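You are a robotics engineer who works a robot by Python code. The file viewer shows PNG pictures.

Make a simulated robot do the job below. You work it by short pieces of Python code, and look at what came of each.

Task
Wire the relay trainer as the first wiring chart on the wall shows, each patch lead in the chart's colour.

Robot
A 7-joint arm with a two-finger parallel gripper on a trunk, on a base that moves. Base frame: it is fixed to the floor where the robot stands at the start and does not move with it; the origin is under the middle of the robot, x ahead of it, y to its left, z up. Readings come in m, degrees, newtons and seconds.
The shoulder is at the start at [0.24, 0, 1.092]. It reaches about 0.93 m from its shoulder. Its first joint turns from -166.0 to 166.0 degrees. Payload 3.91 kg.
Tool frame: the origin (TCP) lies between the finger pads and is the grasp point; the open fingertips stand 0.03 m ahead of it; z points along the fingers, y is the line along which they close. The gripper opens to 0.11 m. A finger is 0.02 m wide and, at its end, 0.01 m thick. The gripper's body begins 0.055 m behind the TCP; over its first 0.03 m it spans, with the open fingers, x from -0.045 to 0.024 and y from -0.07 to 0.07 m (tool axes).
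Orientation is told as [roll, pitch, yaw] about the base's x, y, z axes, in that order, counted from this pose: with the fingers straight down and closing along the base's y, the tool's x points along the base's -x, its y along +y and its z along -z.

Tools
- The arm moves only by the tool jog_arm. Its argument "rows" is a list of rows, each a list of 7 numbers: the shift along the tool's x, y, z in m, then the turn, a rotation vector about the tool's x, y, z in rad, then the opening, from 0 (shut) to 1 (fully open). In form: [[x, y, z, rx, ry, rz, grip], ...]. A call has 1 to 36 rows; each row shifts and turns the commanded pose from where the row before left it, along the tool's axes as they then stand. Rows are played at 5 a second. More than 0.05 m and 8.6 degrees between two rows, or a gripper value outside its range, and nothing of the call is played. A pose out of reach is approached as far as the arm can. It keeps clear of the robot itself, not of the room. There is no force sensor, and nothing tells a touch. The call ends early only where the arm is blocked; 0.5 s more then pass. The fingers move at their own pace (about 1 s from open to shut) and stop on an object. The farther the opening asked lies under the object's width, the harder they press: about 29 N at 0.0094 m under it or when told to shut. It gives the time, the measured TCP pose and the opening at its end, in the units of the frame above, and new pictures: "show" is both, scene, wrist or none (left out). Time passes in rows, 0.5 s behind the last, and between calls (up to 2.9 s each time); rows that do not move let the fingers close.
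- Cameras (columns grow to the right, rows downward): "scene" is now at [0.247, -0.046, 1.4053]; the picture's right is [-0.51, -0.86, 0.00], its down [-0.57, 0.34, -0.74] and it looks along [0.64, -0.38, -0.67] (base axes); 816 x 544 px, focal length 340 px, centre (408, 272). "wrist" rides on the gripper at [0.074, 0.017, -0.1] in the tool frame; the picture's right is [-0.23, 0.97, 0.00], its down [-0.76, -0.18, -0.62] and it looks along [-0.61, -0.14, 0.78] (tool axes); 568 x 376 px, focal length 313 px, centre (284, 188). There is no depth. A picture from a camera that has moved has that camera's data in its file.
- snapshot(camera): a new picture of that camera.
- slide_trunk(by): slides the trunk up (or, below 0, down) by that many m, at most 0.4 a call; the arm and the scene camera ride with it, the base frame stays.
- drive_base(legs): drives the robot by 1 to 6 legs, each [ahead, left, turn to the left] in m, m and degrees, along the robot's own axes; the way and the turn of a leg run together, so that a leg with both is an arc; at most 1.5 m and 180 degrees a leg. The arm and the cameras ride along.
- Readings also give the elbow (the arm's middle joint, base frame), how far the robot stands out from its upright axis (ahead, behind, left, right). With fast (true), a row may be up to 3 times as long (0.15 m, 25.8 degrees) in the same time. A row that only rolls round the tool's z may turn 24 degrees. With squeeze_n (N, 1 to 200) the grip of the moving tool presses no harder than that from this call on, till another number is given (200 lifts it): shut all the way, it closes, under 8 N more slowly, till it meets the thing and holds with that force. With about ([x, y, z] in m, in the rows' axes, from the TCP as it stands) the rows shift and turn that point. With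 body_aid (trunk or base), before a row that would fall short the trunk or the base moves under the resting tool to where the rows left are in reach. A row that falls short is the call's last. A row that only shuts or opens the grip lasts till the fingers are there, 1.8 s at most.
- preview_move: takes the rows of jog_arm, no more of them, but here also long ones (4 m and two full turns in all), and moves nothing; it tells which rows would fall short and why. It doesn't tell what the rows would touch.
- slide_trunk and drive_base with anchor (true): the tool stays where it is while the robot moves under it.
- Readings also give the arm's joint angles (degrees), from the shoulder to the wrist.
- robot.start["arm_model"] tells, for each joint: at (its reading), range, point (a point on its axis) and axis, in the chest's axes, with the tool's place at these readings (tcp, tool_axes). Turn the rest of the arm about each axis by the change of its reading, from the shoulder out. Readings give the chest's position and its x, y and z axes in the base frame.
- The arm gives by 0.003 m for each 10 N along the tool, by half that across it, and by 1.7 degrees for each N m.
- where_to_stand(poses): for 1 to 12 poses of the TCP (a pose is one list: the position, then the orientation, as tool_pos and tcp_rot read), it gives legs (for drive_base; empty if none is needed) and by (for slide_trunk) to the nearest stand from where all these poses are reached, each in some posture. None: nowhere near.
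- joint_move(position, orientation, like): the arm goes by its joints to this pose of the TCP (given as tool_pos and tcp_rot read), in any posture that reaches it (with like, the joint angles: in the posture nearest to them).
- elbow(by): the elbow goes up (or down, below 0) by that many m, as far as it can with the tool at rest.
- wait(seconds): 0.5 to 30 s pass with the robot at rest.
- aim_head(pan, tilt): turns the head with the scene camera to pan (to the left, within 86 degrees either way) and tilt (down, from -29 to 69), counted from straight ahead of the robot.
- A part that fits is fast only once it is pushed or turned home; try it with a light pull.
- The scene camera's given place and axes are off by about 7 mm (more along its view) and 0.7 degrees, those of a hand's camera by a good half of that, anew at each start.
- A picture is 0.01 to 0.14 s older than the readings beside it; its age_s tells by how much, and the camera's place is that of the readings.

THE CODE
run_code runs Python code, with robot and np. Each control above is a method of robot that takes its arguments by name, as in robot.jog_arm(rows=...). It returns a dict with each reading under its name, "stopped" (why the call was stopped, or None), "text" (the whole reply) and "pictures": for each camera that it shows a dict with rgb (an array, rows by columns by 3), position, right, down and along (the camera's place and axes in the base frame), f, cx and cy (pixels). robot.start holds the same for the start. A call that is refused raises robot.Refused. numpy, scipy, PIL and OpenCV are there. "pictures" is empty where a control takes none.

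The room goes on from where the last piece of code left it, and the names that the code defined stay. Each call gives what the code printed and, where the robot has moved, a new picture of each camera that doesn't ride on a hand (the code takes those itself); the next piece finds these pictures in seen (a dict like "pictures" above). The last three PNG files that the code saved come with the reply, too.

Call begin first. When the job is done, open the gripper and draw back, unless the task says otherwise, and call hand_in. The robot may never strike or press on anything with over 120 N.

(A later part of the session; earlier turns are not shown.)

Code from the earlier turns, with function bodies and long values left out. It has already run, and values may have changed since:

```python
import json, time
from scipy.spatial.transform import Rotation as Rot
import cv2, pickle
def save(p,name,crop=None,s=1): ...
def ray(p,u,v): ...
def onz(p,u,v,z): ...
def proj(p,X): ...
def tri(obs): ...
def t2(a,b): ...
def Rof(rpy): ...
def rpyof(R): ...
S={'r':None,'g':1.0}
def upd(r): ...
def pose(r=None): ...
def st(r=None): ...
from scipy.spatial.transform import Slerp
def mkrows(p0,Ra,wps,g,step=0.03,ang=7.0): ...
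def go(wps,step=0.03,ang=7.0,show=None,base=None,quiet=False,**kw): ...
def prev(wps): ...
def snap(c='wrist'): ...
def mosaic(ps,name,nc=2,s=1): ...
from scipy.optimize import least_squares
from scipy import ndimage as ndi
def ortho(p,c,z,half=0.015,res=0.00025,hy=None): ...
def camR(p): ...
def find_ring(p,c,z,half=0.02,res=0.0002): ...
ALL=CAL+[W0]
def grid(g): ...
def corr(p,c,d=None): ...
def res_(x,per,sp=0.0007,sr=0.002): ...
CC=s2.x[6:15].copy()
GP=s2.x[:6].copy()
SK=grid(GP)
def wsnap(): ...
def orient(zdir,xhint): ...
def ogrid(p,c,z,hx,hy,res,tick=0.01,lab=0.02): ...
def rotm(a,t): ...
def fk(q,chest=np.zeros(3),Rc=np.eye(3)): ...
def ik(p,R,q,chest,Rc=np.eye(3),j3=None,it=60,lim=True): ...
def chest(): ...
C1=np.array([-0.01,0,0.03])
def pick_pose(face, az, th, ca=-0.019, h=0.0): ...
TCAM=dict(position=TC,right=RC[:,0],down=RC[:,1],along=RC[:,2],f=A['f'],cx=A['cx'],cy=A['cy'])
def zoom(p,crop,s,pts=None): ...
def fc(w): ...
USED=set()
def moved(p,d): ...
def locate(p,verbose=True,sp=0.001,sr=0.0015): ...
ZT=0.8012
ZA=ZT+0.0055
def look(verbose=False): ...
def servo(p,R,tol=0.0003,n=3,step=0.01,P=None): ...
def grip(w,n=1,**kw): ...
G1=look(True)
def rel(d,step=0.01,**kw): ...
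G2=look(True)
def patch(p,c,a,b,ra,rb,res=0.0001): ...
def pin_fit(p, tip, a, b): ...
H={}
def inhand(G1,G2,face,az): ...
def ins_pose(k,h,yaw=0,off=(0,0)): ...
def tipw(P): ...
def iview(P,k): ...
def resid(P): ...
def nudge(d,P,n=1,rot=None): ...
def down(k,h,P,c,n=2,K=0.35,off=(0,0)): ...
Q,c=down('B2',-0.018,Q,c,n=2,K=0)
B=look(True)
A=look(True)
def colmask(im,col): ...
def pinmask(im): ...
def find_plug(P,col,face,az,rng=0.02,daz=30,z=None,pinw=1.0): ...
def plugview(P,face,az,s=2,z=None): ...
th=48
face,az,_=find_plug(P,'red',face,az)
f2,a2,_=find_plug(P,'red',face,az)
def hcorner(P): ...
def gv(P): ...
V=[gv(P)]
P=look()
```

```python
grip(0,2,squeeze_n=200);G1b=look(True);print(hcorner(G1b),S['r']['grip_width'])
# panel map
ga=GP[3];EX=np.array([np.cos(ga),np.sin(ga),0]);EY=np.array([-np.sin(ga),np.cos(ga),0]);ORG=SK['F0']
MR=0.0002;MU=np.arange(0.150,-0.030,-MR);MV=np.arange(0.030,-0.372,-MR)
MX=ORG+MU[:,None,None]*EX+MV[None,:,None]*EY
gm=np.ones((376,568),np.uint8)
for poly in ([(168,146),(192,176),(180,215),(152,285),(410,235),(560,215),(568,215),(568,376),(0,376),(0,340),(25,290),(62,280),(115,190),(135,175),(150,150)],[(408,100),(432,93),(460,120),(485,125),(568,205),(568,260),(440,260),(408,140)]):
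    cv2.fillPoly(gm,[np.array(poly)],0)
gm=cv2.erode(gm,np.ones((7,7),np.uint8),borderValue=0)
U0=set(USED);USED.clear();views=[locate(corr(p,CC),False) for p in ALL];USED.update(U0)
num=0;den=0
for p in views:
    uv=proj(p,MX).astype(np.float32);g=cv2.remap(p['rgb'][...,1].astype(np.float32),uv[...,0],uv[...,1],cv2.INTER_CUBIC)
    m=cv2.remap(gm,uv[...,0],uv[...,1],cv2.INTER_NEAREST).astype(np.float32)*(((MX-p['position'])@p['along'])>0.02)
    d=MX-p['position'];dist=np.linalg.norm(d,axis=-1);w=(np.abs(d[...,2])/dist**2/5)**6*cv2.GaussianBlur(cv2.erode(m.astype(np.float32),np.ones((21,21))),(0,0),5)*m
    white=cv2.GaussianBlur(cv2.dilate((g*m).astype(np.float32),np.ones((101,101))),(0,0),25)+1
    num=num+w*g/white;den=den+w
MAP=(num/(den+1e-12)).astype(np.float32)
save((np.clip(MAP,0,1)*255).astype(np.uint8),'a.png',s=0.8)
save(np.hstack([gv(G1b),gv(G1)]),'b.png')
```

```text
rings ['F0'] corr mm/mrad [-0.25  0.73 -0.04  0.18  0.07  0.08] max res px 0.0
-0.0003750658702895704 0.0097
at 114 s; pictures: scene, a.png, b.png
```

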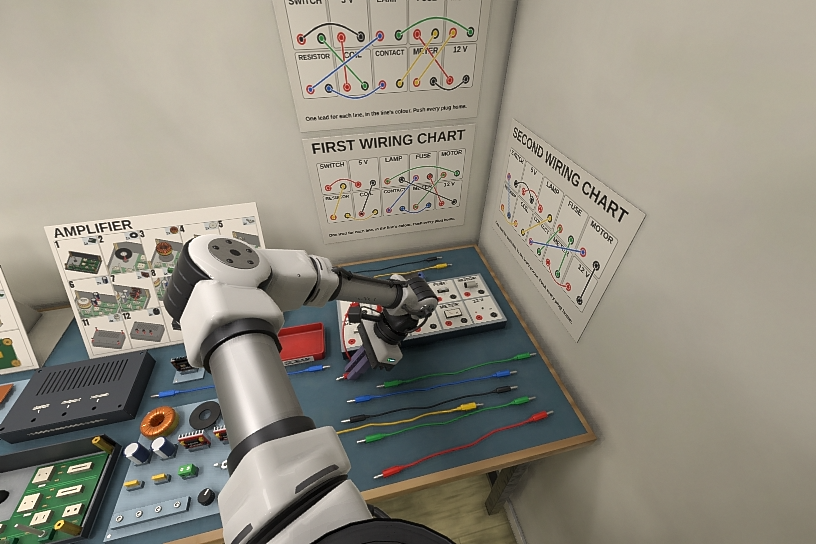

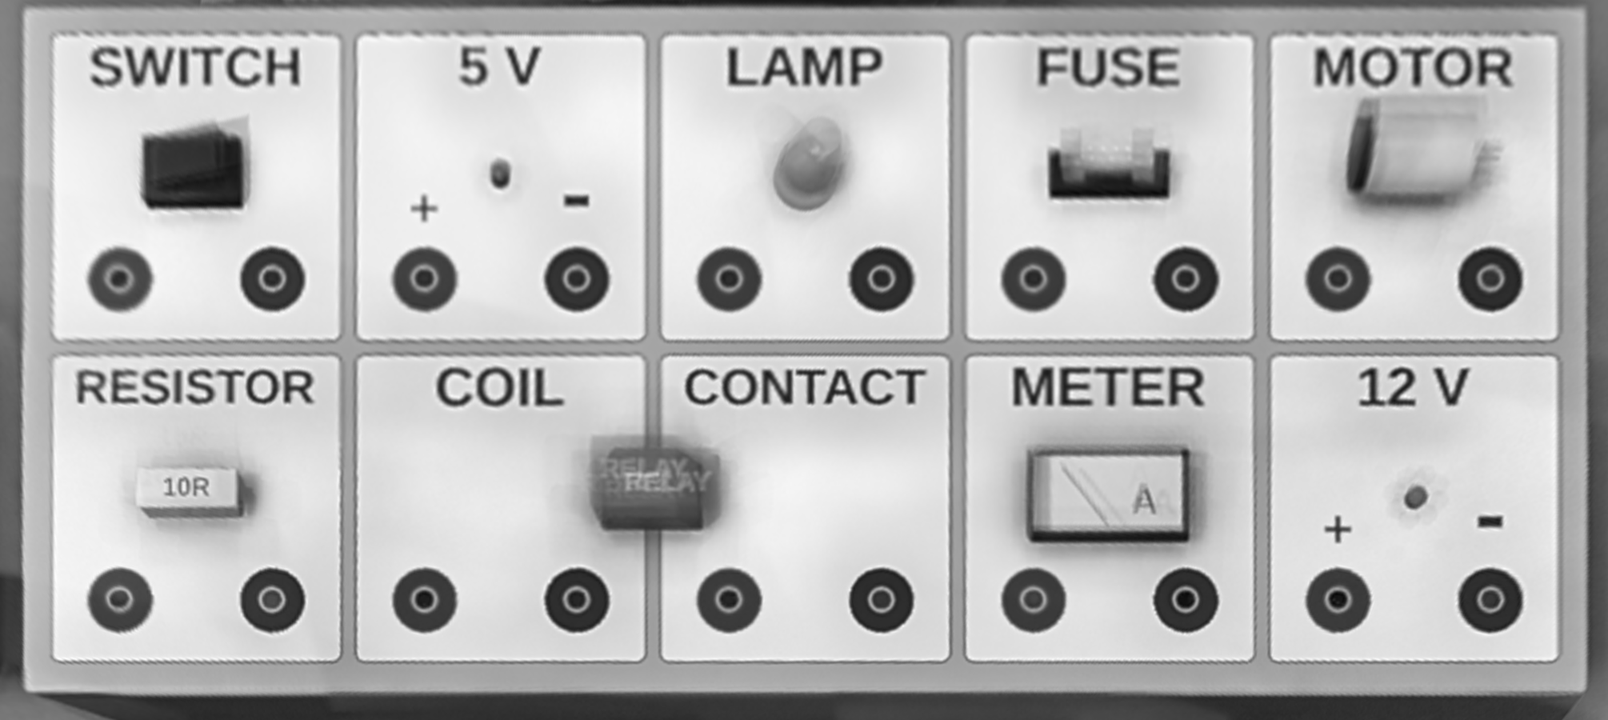

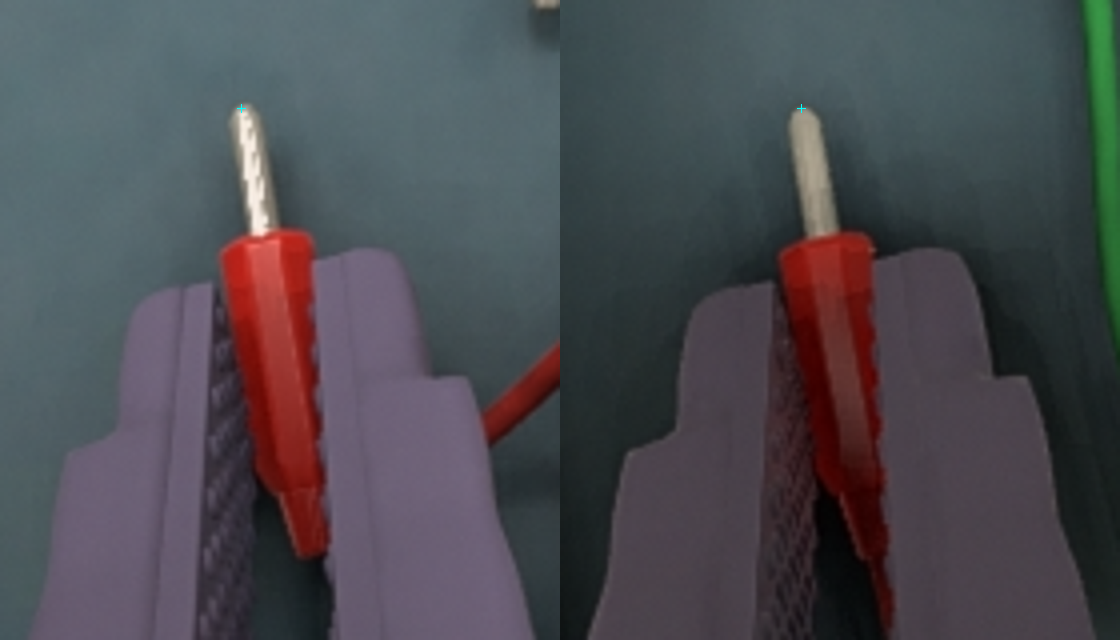

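```python
def m2w(x,y): return ORG+(0.150-y/0.8*MR)*EX+(0.030-x/0.8*MR)*EY
FE=[(m2w(x,67),0.007,0.008,None) for x in (115,165,215,270,470,520,745,790,830,865,1055,1095,1135,1165,1335,1385,1435,1490)]
FE+=[(m2w(x,388),0.007,0.008,None) for x in (100,145,195,245,295,455,500,545,705,755,805,855,905,1035,1085,1135,1185,1380,1445)]
FE+=[(m2w(x,y),0.006,0.006,None) for x in (53,348,653,958,1263,1556) for y in (36,347,660)]
FE+=[(m2w(x,y),0.005,0.005,None) for x,y in ((424,208),(576,200),(1337,528),(1490,521))]
FE+=[(SK[k],0.0105,0.0105,k) for k in SK]
def render(p,ss=3):
    pts=np.array([[0,0],[len(MV)-1,0],[len(MV)-1,len(MU)-1],[0,len(MU)-1]],float)
    R=camR(p);K=np.array([[p['f'],0,p['cx']],[0,p['f'],p['cy']],[0,0,1]])
    Hm=K@R.T@np.stack([-MR*EY,-MR*EX,ORG+0.150*EX+0.030*EY-p['position']],1)
    Ss=np.array([[ss,0,(ss-1)/2],[0,ss,(ss-1)/2],[0,0,1.]])
    im=cv2.warpPerspective(MAP,Ss@Hm,(568*ss,376*ss),flags=cv2.INTER_LINEAR,borderValue=0.3)
    return cv2.resize(im,(568,376),interpolation=cv2.INTER_AREA)
def matches(p,rad,thr):
    T=cv2.GaussianBlur(render(p),(0,0),0.7);I=cv2.GaussianBlur(p['rgb'][...,1].astype(np.float32),(0,0),0.9)
    gy,gx=np.gradient(T);out=[]
    for X,hu,hv,k in FE:
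        if k in USED:continue
        d=X-p['position']
        if d@p['along']<0.04 or np.linalg.norm(d)>0.42 or abs(d[2])/np.linalg.norm(d)<0.17:continue
        q=proj(p,np.array([X+a*hu*EX+b*hv*EY for a,b in((1,1),(1,-1),(-1,-1),(-1,1))]));c=proj(p,X)
        lo=np.floor(q.min(0)).astype(int)-1;hi=np.ceil(q.max(0)).astype(int)+2
        if lo[0]<rad+1 or lo[1]<rad+1 or hi[0]>567-rad or hi[1]>290:continue
        m=np.zeros((hi[1]-lo[1],hi[0]-lo[0]),np.uint8);cv2.fillPoly(m,[np.round(q-lo).astype(np.int32)],1);m=cv2.dilate(m,np.ones((3,3),np.uint8))>0
        t=T[lo[1]:hi[1],lo[0]:hi[0]];win=I[lo[1]-rad:hi[1]+rad,lo[0]-rad:hi[0]+rad]
        sc=np.nan_to_num(cv2.matchTemplate(win,t,cv2.TM_CCOEFF_NORMED,mask=m.astype(np.float32)),posinf=0,neginf=0);i,j=np.unravel_index(sc.argmax(),sc.shape)
        if sc[i,j]<thr-0.1:continue
        s=np.array([j-rad,i-rad],float);yy,xx=np.nonzero(m);yy=yy+lo[1];xx=xx+lo[0];tv=T[yy,xx];G=np.c_[gx[yy,xx],gy[yy,xx]]
        for _ in range(4):
            iv=ndi.map_coordinates(I,[yy+s[1],xx+s[0]],order=1)
            Am=np.c_[tv,np.ones_like(tv),xx-c[0],yy-c[1],G];co=np.linalg.lstsq(Am,iv,rcond=None)[0]
            if co[0]<20:break
            s=s-np.clip(co[4:]/co[0],-1,1)
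        else:
            n=np.corrcoef(iv,tv)[0,1]
            if n>thr and np.abs(s).max()<rad+1:
                Wm=G.T@G;ev,evec=np.linalg.eigh(Wm);w=np.sqrt(ev/ev[1]).clip(0.1,1)
                out.append((X,c+s,(evec*w).T/(0.08 if k else 0.15),k))
    return out
def locate2(p,verbose=True,sp=0.001,sr=0.0015):
    d=np.zeros(6);q=moved(p,d);q['rings']=[]
    for rad,thr in ((7,0.85),(2,0.9)):
        M=matches(moved(p,d),rad,thr)
        if len(M)<2:
            if verbose:print('no panel features')
            return q
        X=np.array([m[0] for m in M]);U=np.array([m[1] for m in M]);Wt=np.array([m[2] for m in M])
        def rs(d): return np.r_[np.einsum('nij,nj->ni',Wt,proj(moved(p,d),X)-U).ravel(),d/np.array([sp]*3+[sr]*3)]
        d=least_squares(rs,d,loss='soft_l1',x_scale=1e-3,f_scale=2).x
        s=least_squares(rs,d,loss='cauchy',x_scale=1e-3,f_scale=2.5);d=s.x
    q=moved(p,d);e=np.abs(s.fun[:-6].reshape(-1,2)).max(1);q['rings']=[m[3] or 't' for m,x in zip(M,e) if x<3]
    q['cov']=np.linalg.inv(s.jac.T@s.jac)
    if verbose:print(len(q['rings']),'of',len(M),'features; corr',np.round(d*1000,2),'sd',np.round(np.sqrt(np.diag(q['cov']))[:3]*1000,2))
    return q
t0=time.time()
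for p in (G1,G2,Q,B,G1b,views[8]):
    p2=moved(p,np.array([.0008,-.0008,.0006,0,0,0]));q=locate2(p2);print('    diff',np.round((q['toolc'][0]-p['toolc'][0])*1000,2),'hc',round(hcorner(q)*1000,2))
U0=set(USED);USED.update(SK)
for p in (G1,G2,Q,B,G1b,views[8]):
    q=locate2(p);print('    no rings diff',np.round((q['toolc'][0]-p['toolc'][0])*1000,2))
USED.clear();USED.update(U0);print(time.time()-t0)
```

```text
6 of 6 features; corr [-0.72  0.8  -0.56 -0.1   0.9   0.12] sd [0.19 0.19 0.18]
    diff [-0.03 -0.01  0.03] hc 0.27
15 of 15 features; corr [-0.83  0.86 -0.64 -0.35 -0.13 -0.01] sd [0.1  0.15 0.15]
    diff [-0.01  0.02 -0.04] hc 30.99
14 of 14 features; corr [-0.77  0.81 -0.64  0.16 -0.19 -0.12] sd [0.06 0.1  0.07]
    diff [ 0.03 -0.01 -0.02] hc 53.5
24 of 24 features; corr [-0.94  0.65 -0.68  0.36 -0.62  0.5 ] sd [0.13 0.19 0.18]
    diff [-0.13 -0.08 -0.01] hc 137.06
no panel features
    diff [ 0.8 -0.8  0.6] hc 0.22
42 of 42 features; corr [-0.89  0.77 -0.67  0.2  -0.47  0.17] sd [0.06 0.07 0.07]
    diff [-0.07 -0.01 -0.01] hc 80.49
3 of 3 features; corr [ 0.06 -0.   -0.1   0.08  0.13 -0.27] sd [0.22 0.2  0.32]
    no rings diff [ 0.04  0.   -0.1 ]
10 of 10 features; corr [ 0.    0.09 -0.01 -0.42 -0.01 -0.09] sd [0.18 0.21 0.2 ]
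    no rings diff [ 0.    0.04 -0.01]
10 of 10 features; corr [-0.05 -0.03 -0.09  0.29 -0.69  0.04] sd [0.13 0.15 0.12]
    no rings diff [-0.04 -0.02 -0.01]
20 of 20 features; corr [-0.13 -0.11 -0.08  0.32 -0.57  0.37] sd [0.14 0.23 0.2 ]
    no rings diff [-0.12 -0.06 -0.01]
no panel features
    no rings diff [0. 0. 0.]
31 of 31 features; corr [-0.01 -0.02  0.05  0.26  0.09  0.05] sd [0.1  0.11 0.13]
    no rings diff [-0.01 -0.01  0.04]
5.462968826293945
at 114 s; pictures: none, as the robot has not moved
```

```python
def look(verbose=False):
    p=wsnap();q=locate2(p,verbose)
    if len(q['rings'])<3:q=locate(p,verbose)
    return q
rel([0,0,0.03]);G2b=look(True)
inhand(G1b,G2b,face,az)
p1,R1=ins_pose('B0',0.035)
p,R=pose();Rm=Slerp([0,1],Rot.from_matrix([R,R1]))(0.5).as_matrix()
wps=[([0.935,-0.10,0.93],R),([0.99,-0.07,0.95],Rm),(p1,R1)]
prev(wps)
go(wps[:2],step=0.02);A=wsnap();S1=snap('scene')
go(wps[2:],step=0.02);B=look(True)
save(S1,'b.png',(280,200,560,420),4);mosaic([A,B],'a.png',s=1.4);save(np.hstack([gv(G1b),gv(G2b),gv(B)]),'c.png')
```

```text
t 114.8 pos [0.9284, -0.0885, 0.8602] rot [0.4, 41.9, -81.8] w 0.0097 q [-25.2, 102.5, 124.2, 103.5, -89.2, -95.7, 7.7] elb [0.825, 0.0423, 1.2202]
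no panel features
rings ['F0'] corr mm/mrad [-0.14 -0.19 -0.05 -0.07  0.05 -0.02] max res px 0.0
in hand [0.0208 0.0008 0.0497] [0.7447 0.     0.6674] {'da': np.float64(-1.05), 'db': np.float64(-0.96), 'ang': np.float64(-1.2), 'width': np.float64(3.1)} px [280.3759  85.9144]
every row is in reach
t 117.8 pos [0.9895, -0.0701, 0.9483] rot [17.8, -3.3, -42.1] w 0.0097 q [-51.2, 105.7, 103.0, 114.2, -81.1, -75.2, -23.3] elb [0.7349, 0.171, 1.2499]
t 120.1 pos [1.0467, -0.0895, 0.9211] rot [0.1, -48.0, 0.1] w 0.0097 q [-59.1, 86.0, 103.6, 120.9, -31.8, -63.8, -78.8] elb [0.7012, 0.2105, 1.1229]
13 of 13 features; corr [ 0.03 -0.57 -0.43  1.16  0.34  0.08] sd [0.13 0.16 0.16]
at 120 s; pictures: scene, b.png, a.png, c.png
```

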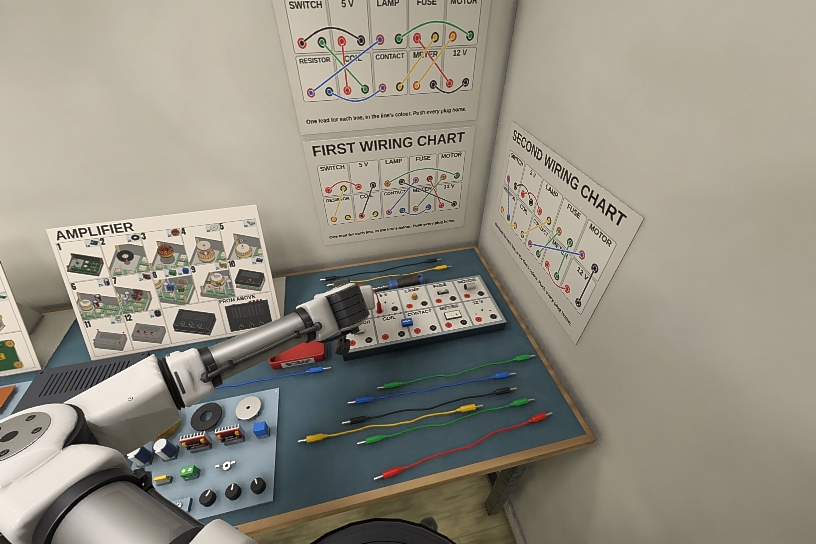

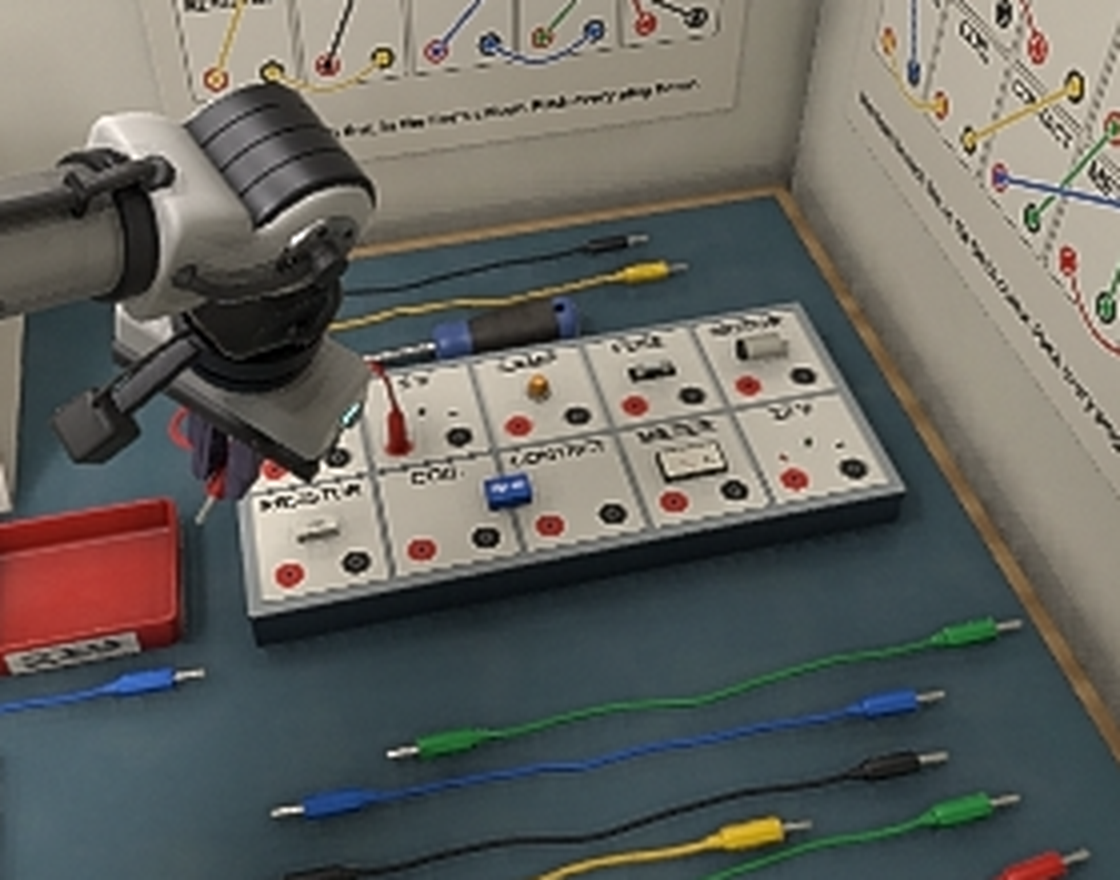

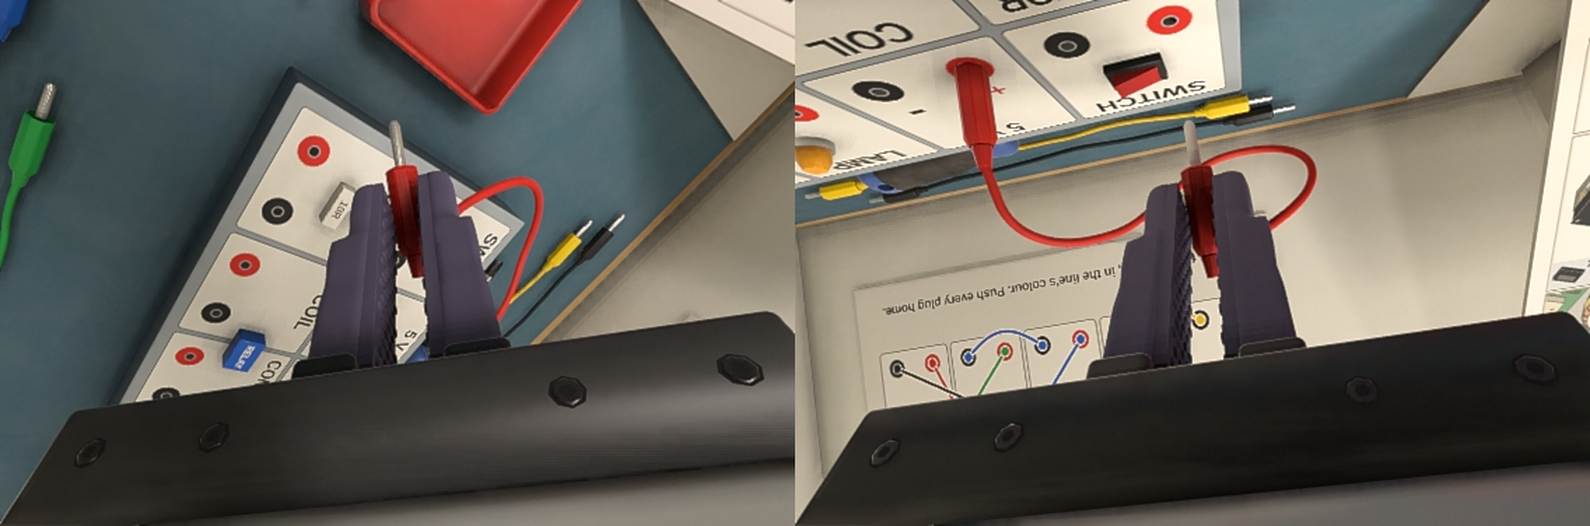

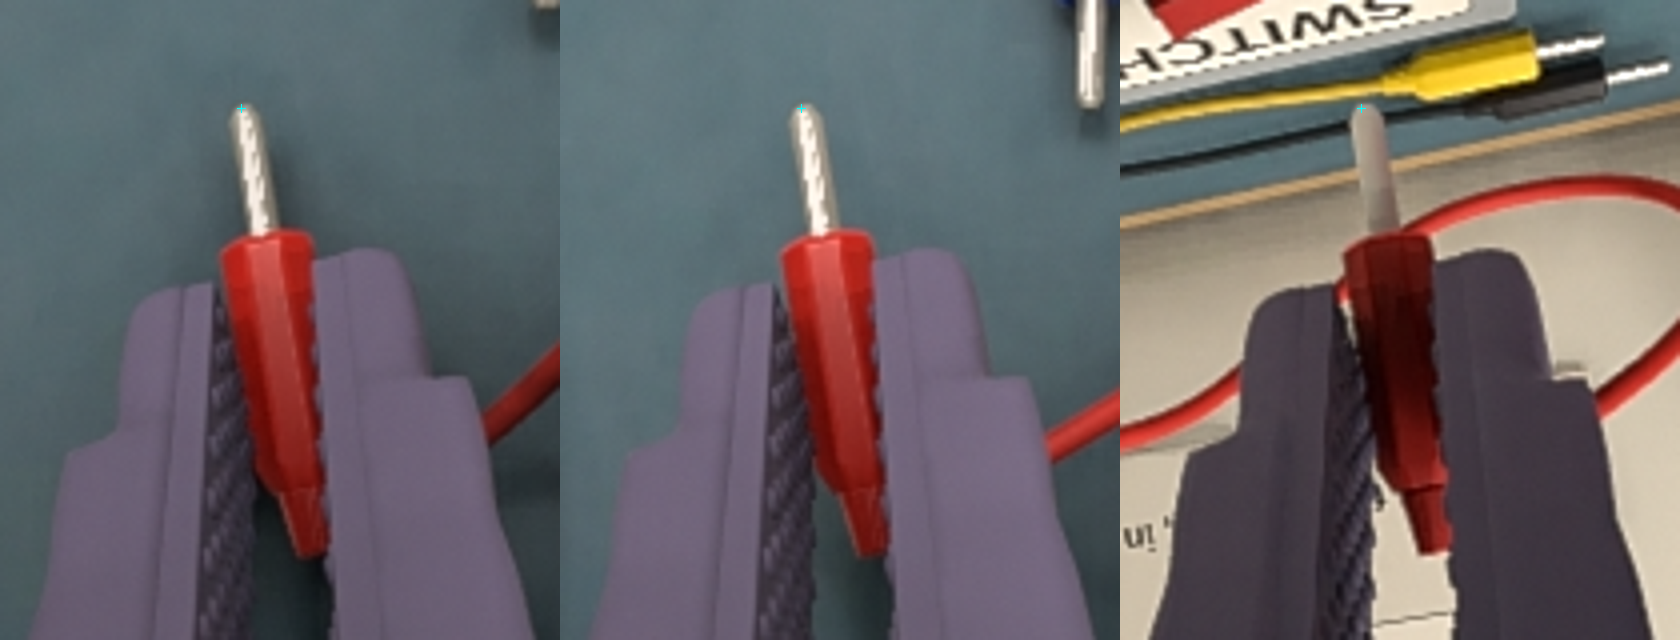

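```python
def approach(k,yaw=0,P=None,h0=0.012):
    P=P or look();p,R=ins_pose(k,h0,yaw)
    go([(p,R)],step=0.01,base=P['toolc'],quiet=True);P=look();t=tipw(P)-SK[k]
    c=0.35*np.array([0,0,h0])+0.65*t;print('tip at',np.round(t*1000,2),'axis',np.round(np.degrees((P['toolc'][1]@H['a'])[:2]),2),len(P['rings']))
    P,c=down(k,0.007,P,c,K=0.4);P,c=down(k,0.003,P,c,K=0.3)
    return P,c
Q,c=approach('B0',P=B);V=[iview(Q,'B0')];save(Q,'b.png',s=2)
Q,c=down('B0',-0.004,Q,c,n=3,K=0);V.append(iview(Q,'B0'))
mosaic(V,'a.png')
```

```text
tip at [ 0.01  0.29 10.92] axis [-0.26  0.15] 17
h 7.0: tip at [0.16 0.38 7.74] cmd [0. 0. 7.] axis [-0.23  0.16] 17 rings, w 0.0097
h 3.0: tip at [0.24 0.26 2.1 ] cmd [0. 0. 3.] axis [-0.26  0.11] 16 rings, w 0.0097
h -4.0: tip at [-0.11  0.06 -4.41] cmd [ 0.  0. -4.] axis [-0.14  0.16] 16 rings, w 0.0097
at 124 s; pictures: scene, b.png, a.png
```

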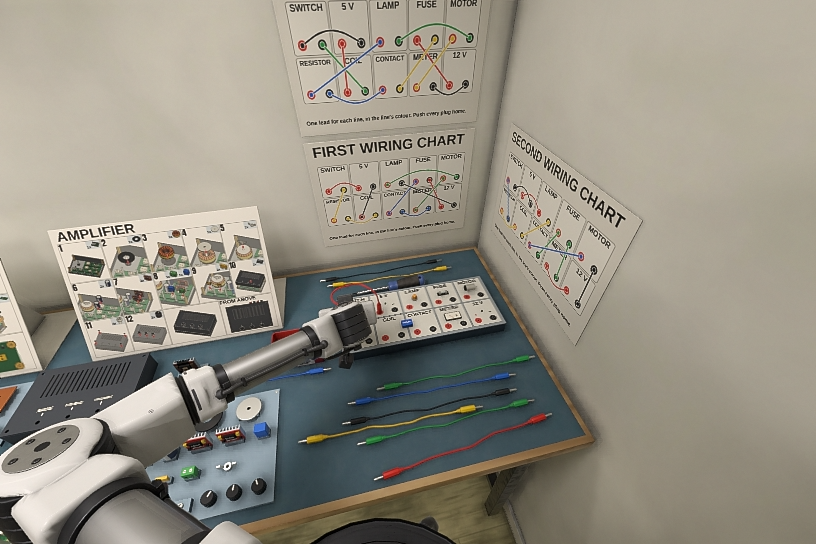

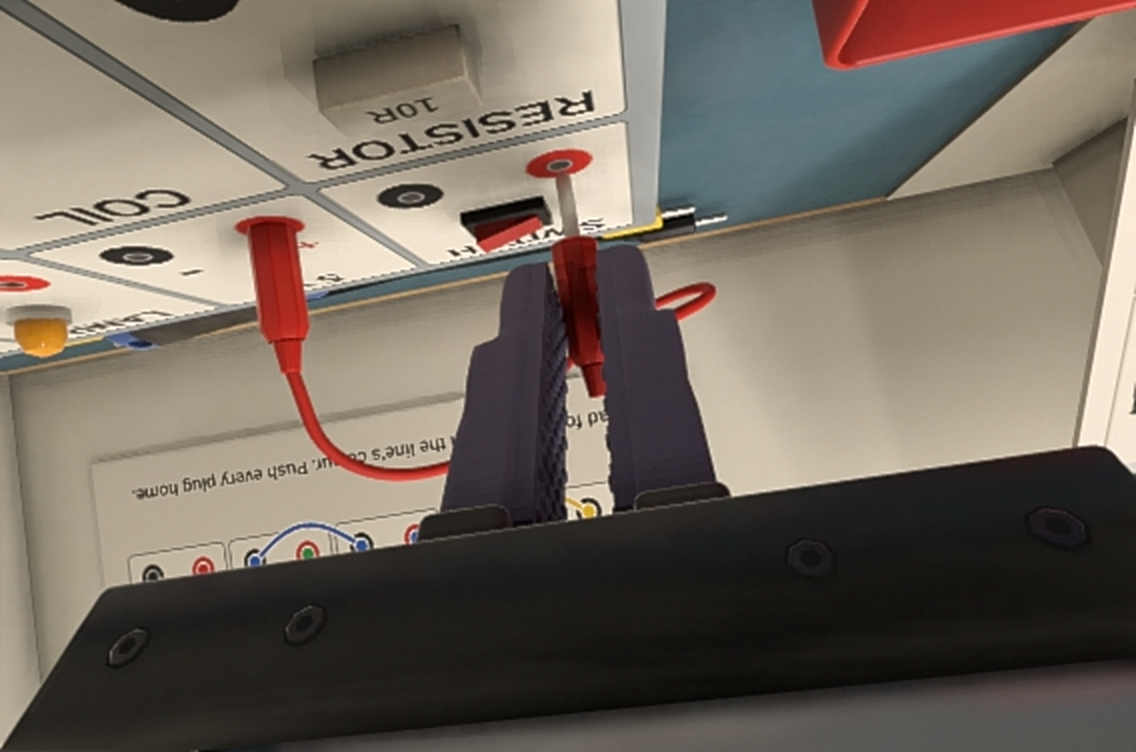

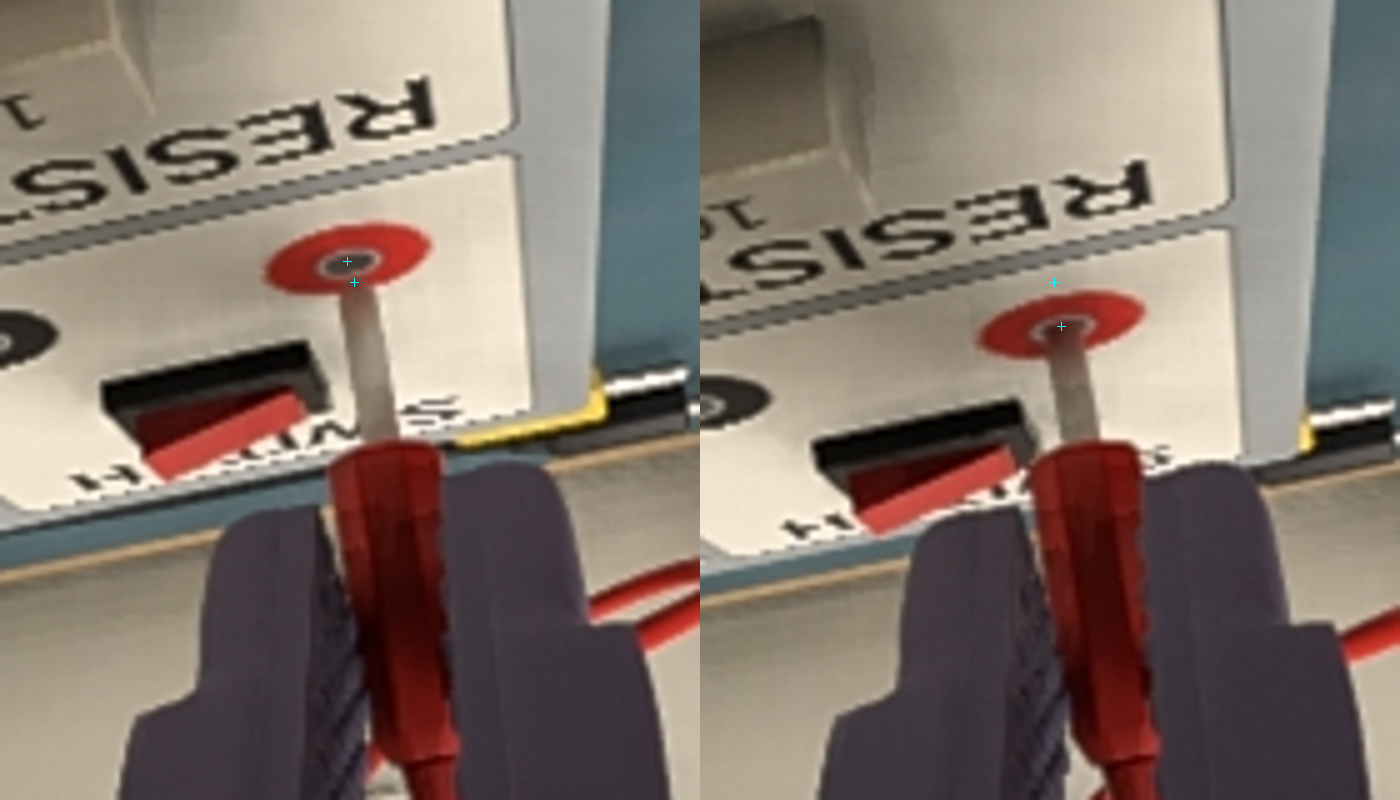

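```python
def home(k,P,c):
    V=[];zs=[]
    for h in (-0.011,-0.017,-0.0225,-0.0245):
        P,c=down(k,h,P,c,n=3 if h>-0.02 else 2,K=0);z=(tipw(P)-SK[k])[2];zs.append(z);V.append(iview(P,k))
        if z-h>0.0085: print('large lag');break
    ok=len(zs)==4 and zs[-1]<-0.0166 and abs(zs[-1]-zs[-2])<0.0005
    P,c=down(k,zs[-1]-0.0005,P,c,n=2,K=0)
    mosaic(V,'c.png',nc=4,s=0.6);print('home' if ok else 'NOT SURE')
    return P,c,ok
Q,c,ok=home('B0',Q,c)
def release(k,w=0.026,back=(-0.03,0,0.03),up=(-0.03,0,0.06)):
    USED.add(k);grip(w,2);rel(back,quiet=True);A=wsnap();rel(up,step=0.02);B=wsnap();mosaic([A,B],'a.png',s=1.4);return A,B
if ok: A,B=release('B0')
```

```text
h -11.0: tip at [ -0.08   0.08 -10.08] cmd [  0.   0. -11.] axis [-0.21  0.19] 12 rings, w 0.0097
h -17.0: tip at [  0.03  -0.   -12.37] cmd [  0.   0. -17.] axis [0.25 0.18] 12 rings, w 0.0097
h -22.5: tip at [ -0.13   0.21 -17.21] cmd [  0.    0.  -22.5] axis [0.42 0.2 ] 9 rings, w 0.0097
h -24.5: tip at [ -0.08   0.18 -17.23] cmd [  0.    0.  -24.5] axis [0.46 0.2 ] 9 rings, w 0.0097
h -17.7: tip at [ -0.28   0.29 -17.16] cmd [  0.     0.   -17.73] axis [0.13 0.15] 8 rings, w 0.0097
home
t 130.7 pos [0.9861, -0.0877, 0.9576] rot [0.2, -48.2, 0.0] w 0.0256 q [-65.2, 88.3, 100.4, 133.6, -33.9, -70.4, -80.5] elb [0.6735, 0.2327, 1.1387]
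at 131 s; pictures: scene, c.png, a.png
```

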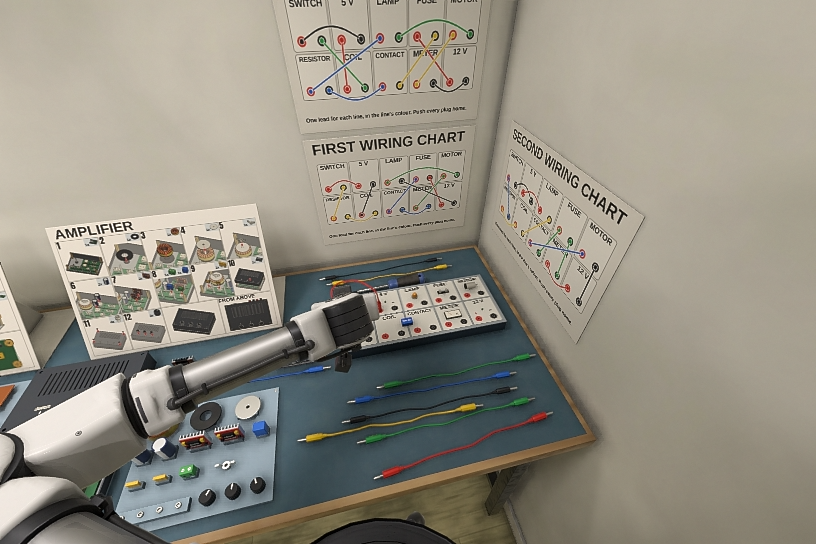

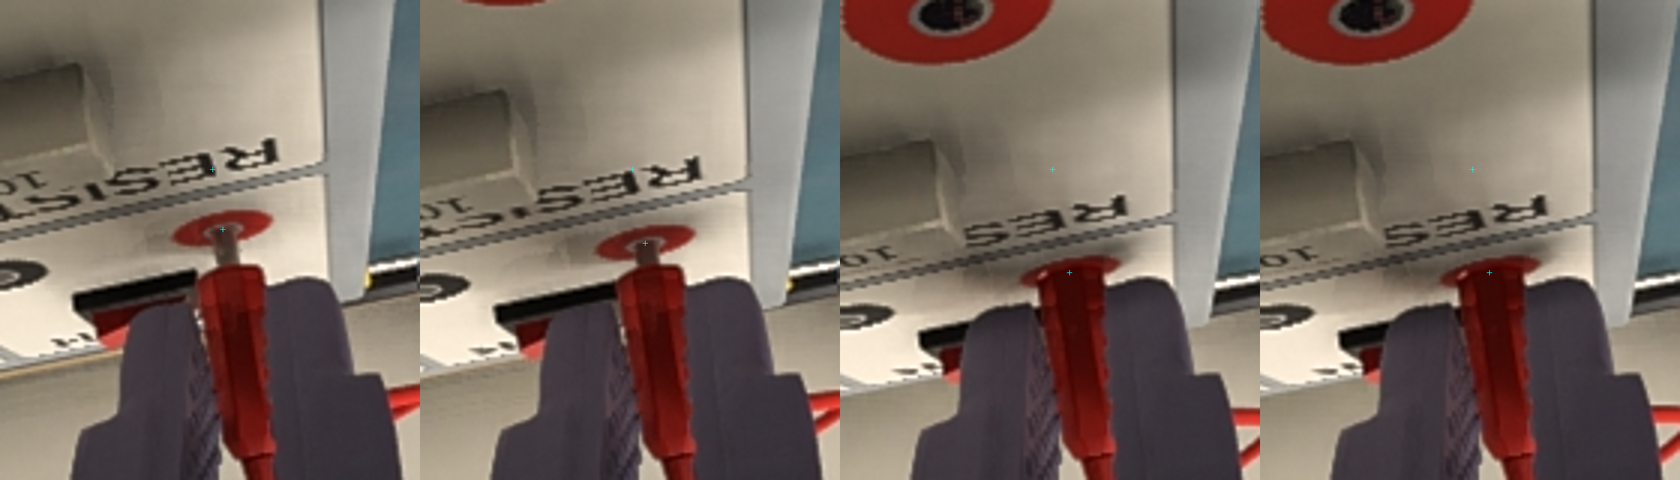

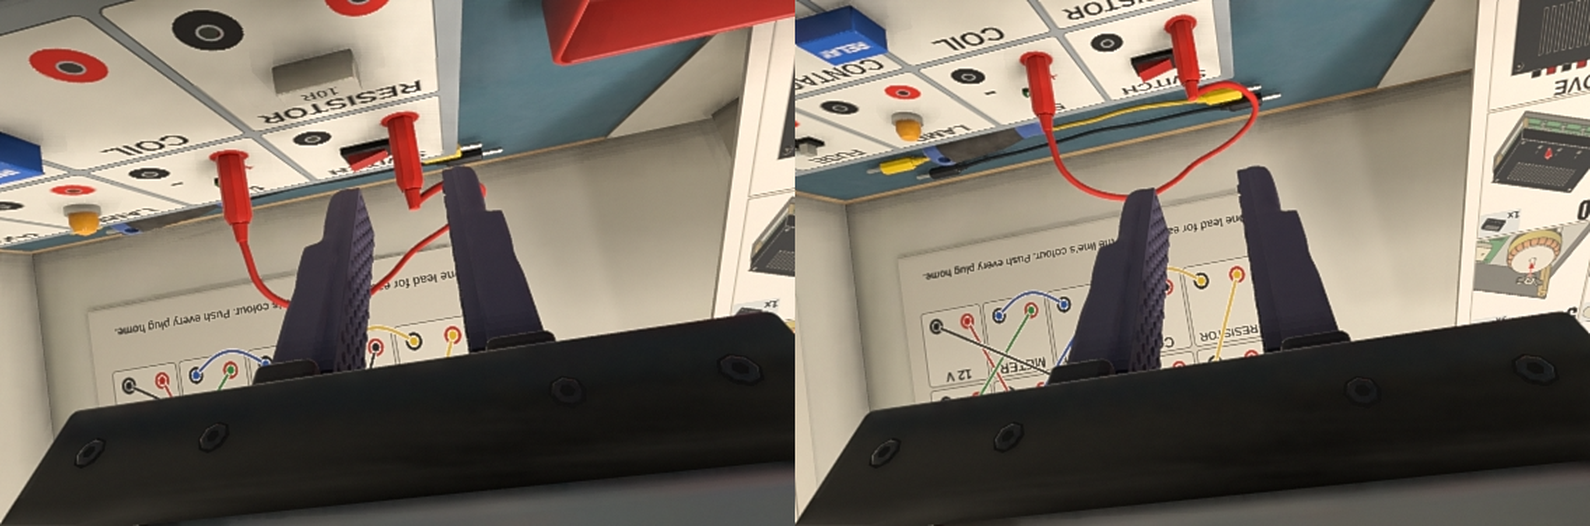

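```python
def overplug(col,face,az,th,h=0.05,via=None,ca=-0.019):
    p,R=pick_pose(face,az,th,h=h,ca=ca);p0,Ra=pose()
    for w in (via or []):
        r=go([w])
        if r['stopped']:return
        if r['elbow'][2]<1.09: upd(robot.elbow(by=0.08));st()
    r=go([(p,R)])
    if r['elbow'][2]<1.09: upd(robot.elbow(by=0.08));st()
    A=look(True);f,a,s=find_plug(A,col,face,az);save(plugview(A,f,a),'a.png')
    return A,f,a
via=[([0.92,-0.25,1.0],Rof([0,-10,20])),([0.88,-0.38,0.96],Rof([0,25,70]))]
prev(via+[pick_pose([0.8755,-0.4725],-92,40,h=0.05)])
A,face,az=overplug('green',[0.8755,-0.4725],-92,40,via=via)
```

```text
every row is in reach
t 132.6 pos [0.9192, -0.2515, 1.0011] rot [-0.2, -10.0, 20.1] w 0.0256 q [-33.0, 88.6, 81.9, 116.5, -82.6, -100.0, -102.2] elb [0.8116, 0.0876, 1.1521]
t 135.1 pos [0.882, -0.3805, 0.9578] rot [0.5, 24.9, 70.2] w 0.0256 q [-25.3, 71.2, 77.8, 109.1, -88.2, -85.4, -151.1] elb [0.8163, 0.0343, 1.0451]
t 136.3 pos [0.8824, -0.3803, 0.9574] rot [0.5, 24.9, 70.2] w 0.0256 q [-27.1, 85.5, 89.1, 109.0, -98.5, -70.6, -150.1] elb [0.8265, 0.0547, 1.1335]
t 137.6 pos [0.876, -0.4365, 0.8788] rot [-0.2, 50.4, 88.1] w 0.0256 q [-32.8, 67.3, 97.3, 111.8, -79.5, -43.0, -162.6] elb [0.7882, 0.0688, 1.0138]
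t 138.8 pos [0.8762, -0.4365, 0.8784] rot [-0.4, 50.2, 87.8] w 0.0256 q [-30.2, 79.3, 105.3, 111.5, -85.6, -30.6, -165.0] elb [0.8086, 0.0677, 1.0845]
4 of 4 features; corr [ 0.2  -1.22 -0.57 -0.62 -0.21 -0.36] sd [0.23 0.29 0.45]
plug green score 1.22 [ 0.873  -0.4707] -92.5
at 139 s; pictures: scene, a.png
```

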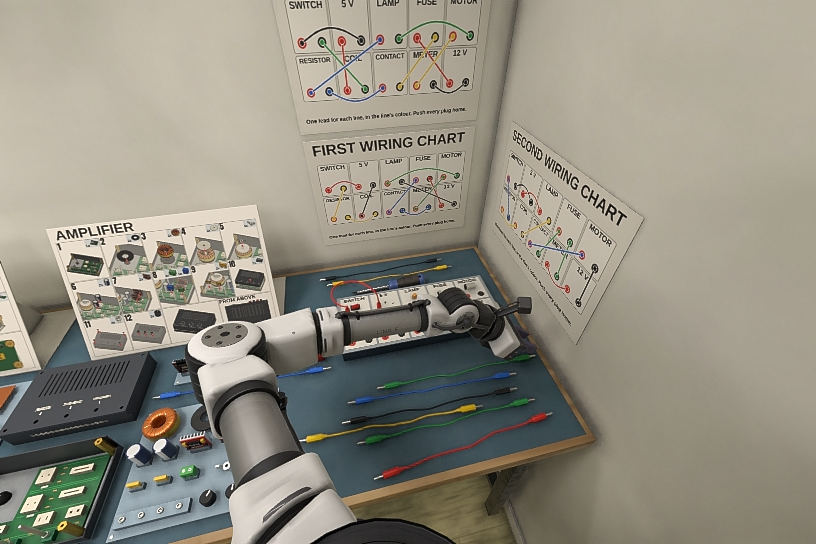

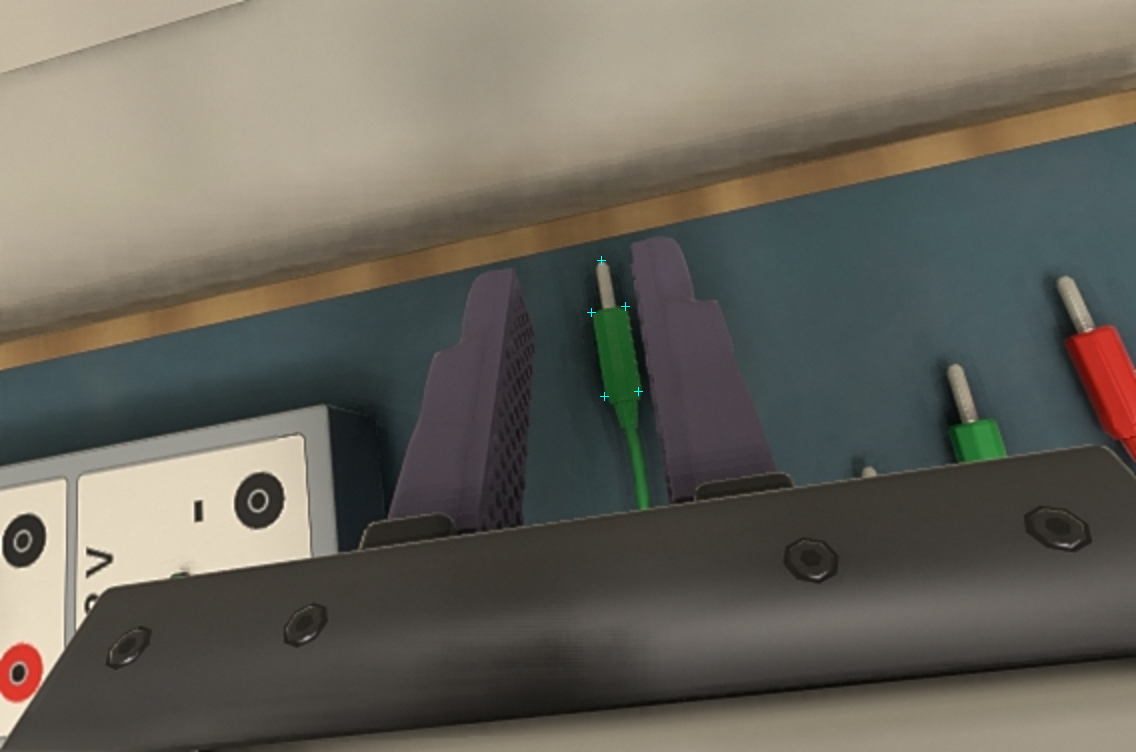

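```python
def gv(P,pts=None): return zoom(P,(220,50,360,210),4,pts)
def lower(col,face,az,th,P,ca=-0.019):
    r=go([pick_pose(face,az,th,h=0.015,ca=ca)],step=0.012,base=P['toolc']);P=look()
    face,az,s=find_plug(P,col,face,az,rng=0.008,daz=15);V=[gv(P)]
    if s<0.8 or r['stopped']: save(plugview(P,face,az),'a.png');raise Exception('plug not clear')
    r=go([pick_pose(face,az,th,h=0.0022,ca=ca)],step=0.005,base=P['toolc'],quiet=True);P=look();V.append(gv(P))
    f2,a2,s=find_plug(P,col,face,az,rng=0.008,daz=15);print('corner height',round(hcorner(P)*1000,2),len(P['rings']))
    save(plugview(P,f2,a2),'a.png');return P,f2,a2,V
HC=-0.0003
def grab(face,az,P,V,lift=0.03):
    global G1,G2
    grip(0,3,squeeze_n=4);P=look();V.append(gv(P));w=S['r']['grip_width'];print('pinch',w,round(hcorner(P)*1000,2))
    if not 0.0095<w<0.0125: mosaic(V,'b.png',nc=3);raise Exception('odd width')
    nudge([0,0,-0.0040],P,3);grip(0,2,squeeze_n=200);G1=look(True);V.append(gv(G1));hc=hcorner(G1)
    sd=np.sqrt(G1['cov'][2,2]) if 'cov' in G1 else 0.0007
    print('grip',S['r']['grip_width'],'corner',round(hc*1000,2),'sd',round(sd*1000,2))
    G1['hc']=hc;G1['sd']=sd
    rel([0,0,lift],quiet=True);G2=look();inhand(G1,G2,face,az);V.append(gv(G2,[proj(TCAM,H['tip'])]));mosaic(V,'b.png',nc=3)
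prev([pick_pose(face,az,40,h=-0.002)])
P,face,az,V=lower('green',face,az,40,A)
grab(face,az,P,V);st()
```

```text
every row is in reach
t 139.9 pos [0.8735, -0.433, 0.8435] rot [-0.3, 50.3, 87.2] w 0.0256 q [-30.4, 77.0, 108.4, 109.8, -85.2, -28.5, -161.8] elb [0.8075, 0.0658, 1.0632]
plug green score 1.19 [ 0.8736 -0.4711] -93.0
plug green score 1.22 [ 0.8732 -0.4709] -93.0
corner height 0.94 1
pinch 0.0106 0.83
2 of 2 features; corr [ 0.44 -0.56  0.34 -0.25 -0.11  0.  ] sd [0.38 0.26 0.41]
rings ['F9'] corr mm/mrad [ 0.35 -0.5   0.47 -0.15 -0.21 -0.11] max res px 0.0
grip 0.0099 corner -0.2 sd 0.7
in hand [0.0168 0.001  0.0534] [0.6386 0.     0.7695] {'da': np.float64(-0.05), 'db': np.float64(-1.0), 'ang': np.float64(-1.7), 'width': np.float64(4.1)} px [282.6161  90.8288]
t 146.7 pos [0.8738, -0.4341, 0.8557] rot [0.1, 49.9, 87.2] w 0.0099 q [-30.1, 77.9, 107.0, 110.2, -86.8, -29.9, -161.6] elb [0.8098, 0.0686, 1.0693]
at 147 s; pictures: scene, a.png, b.png
```

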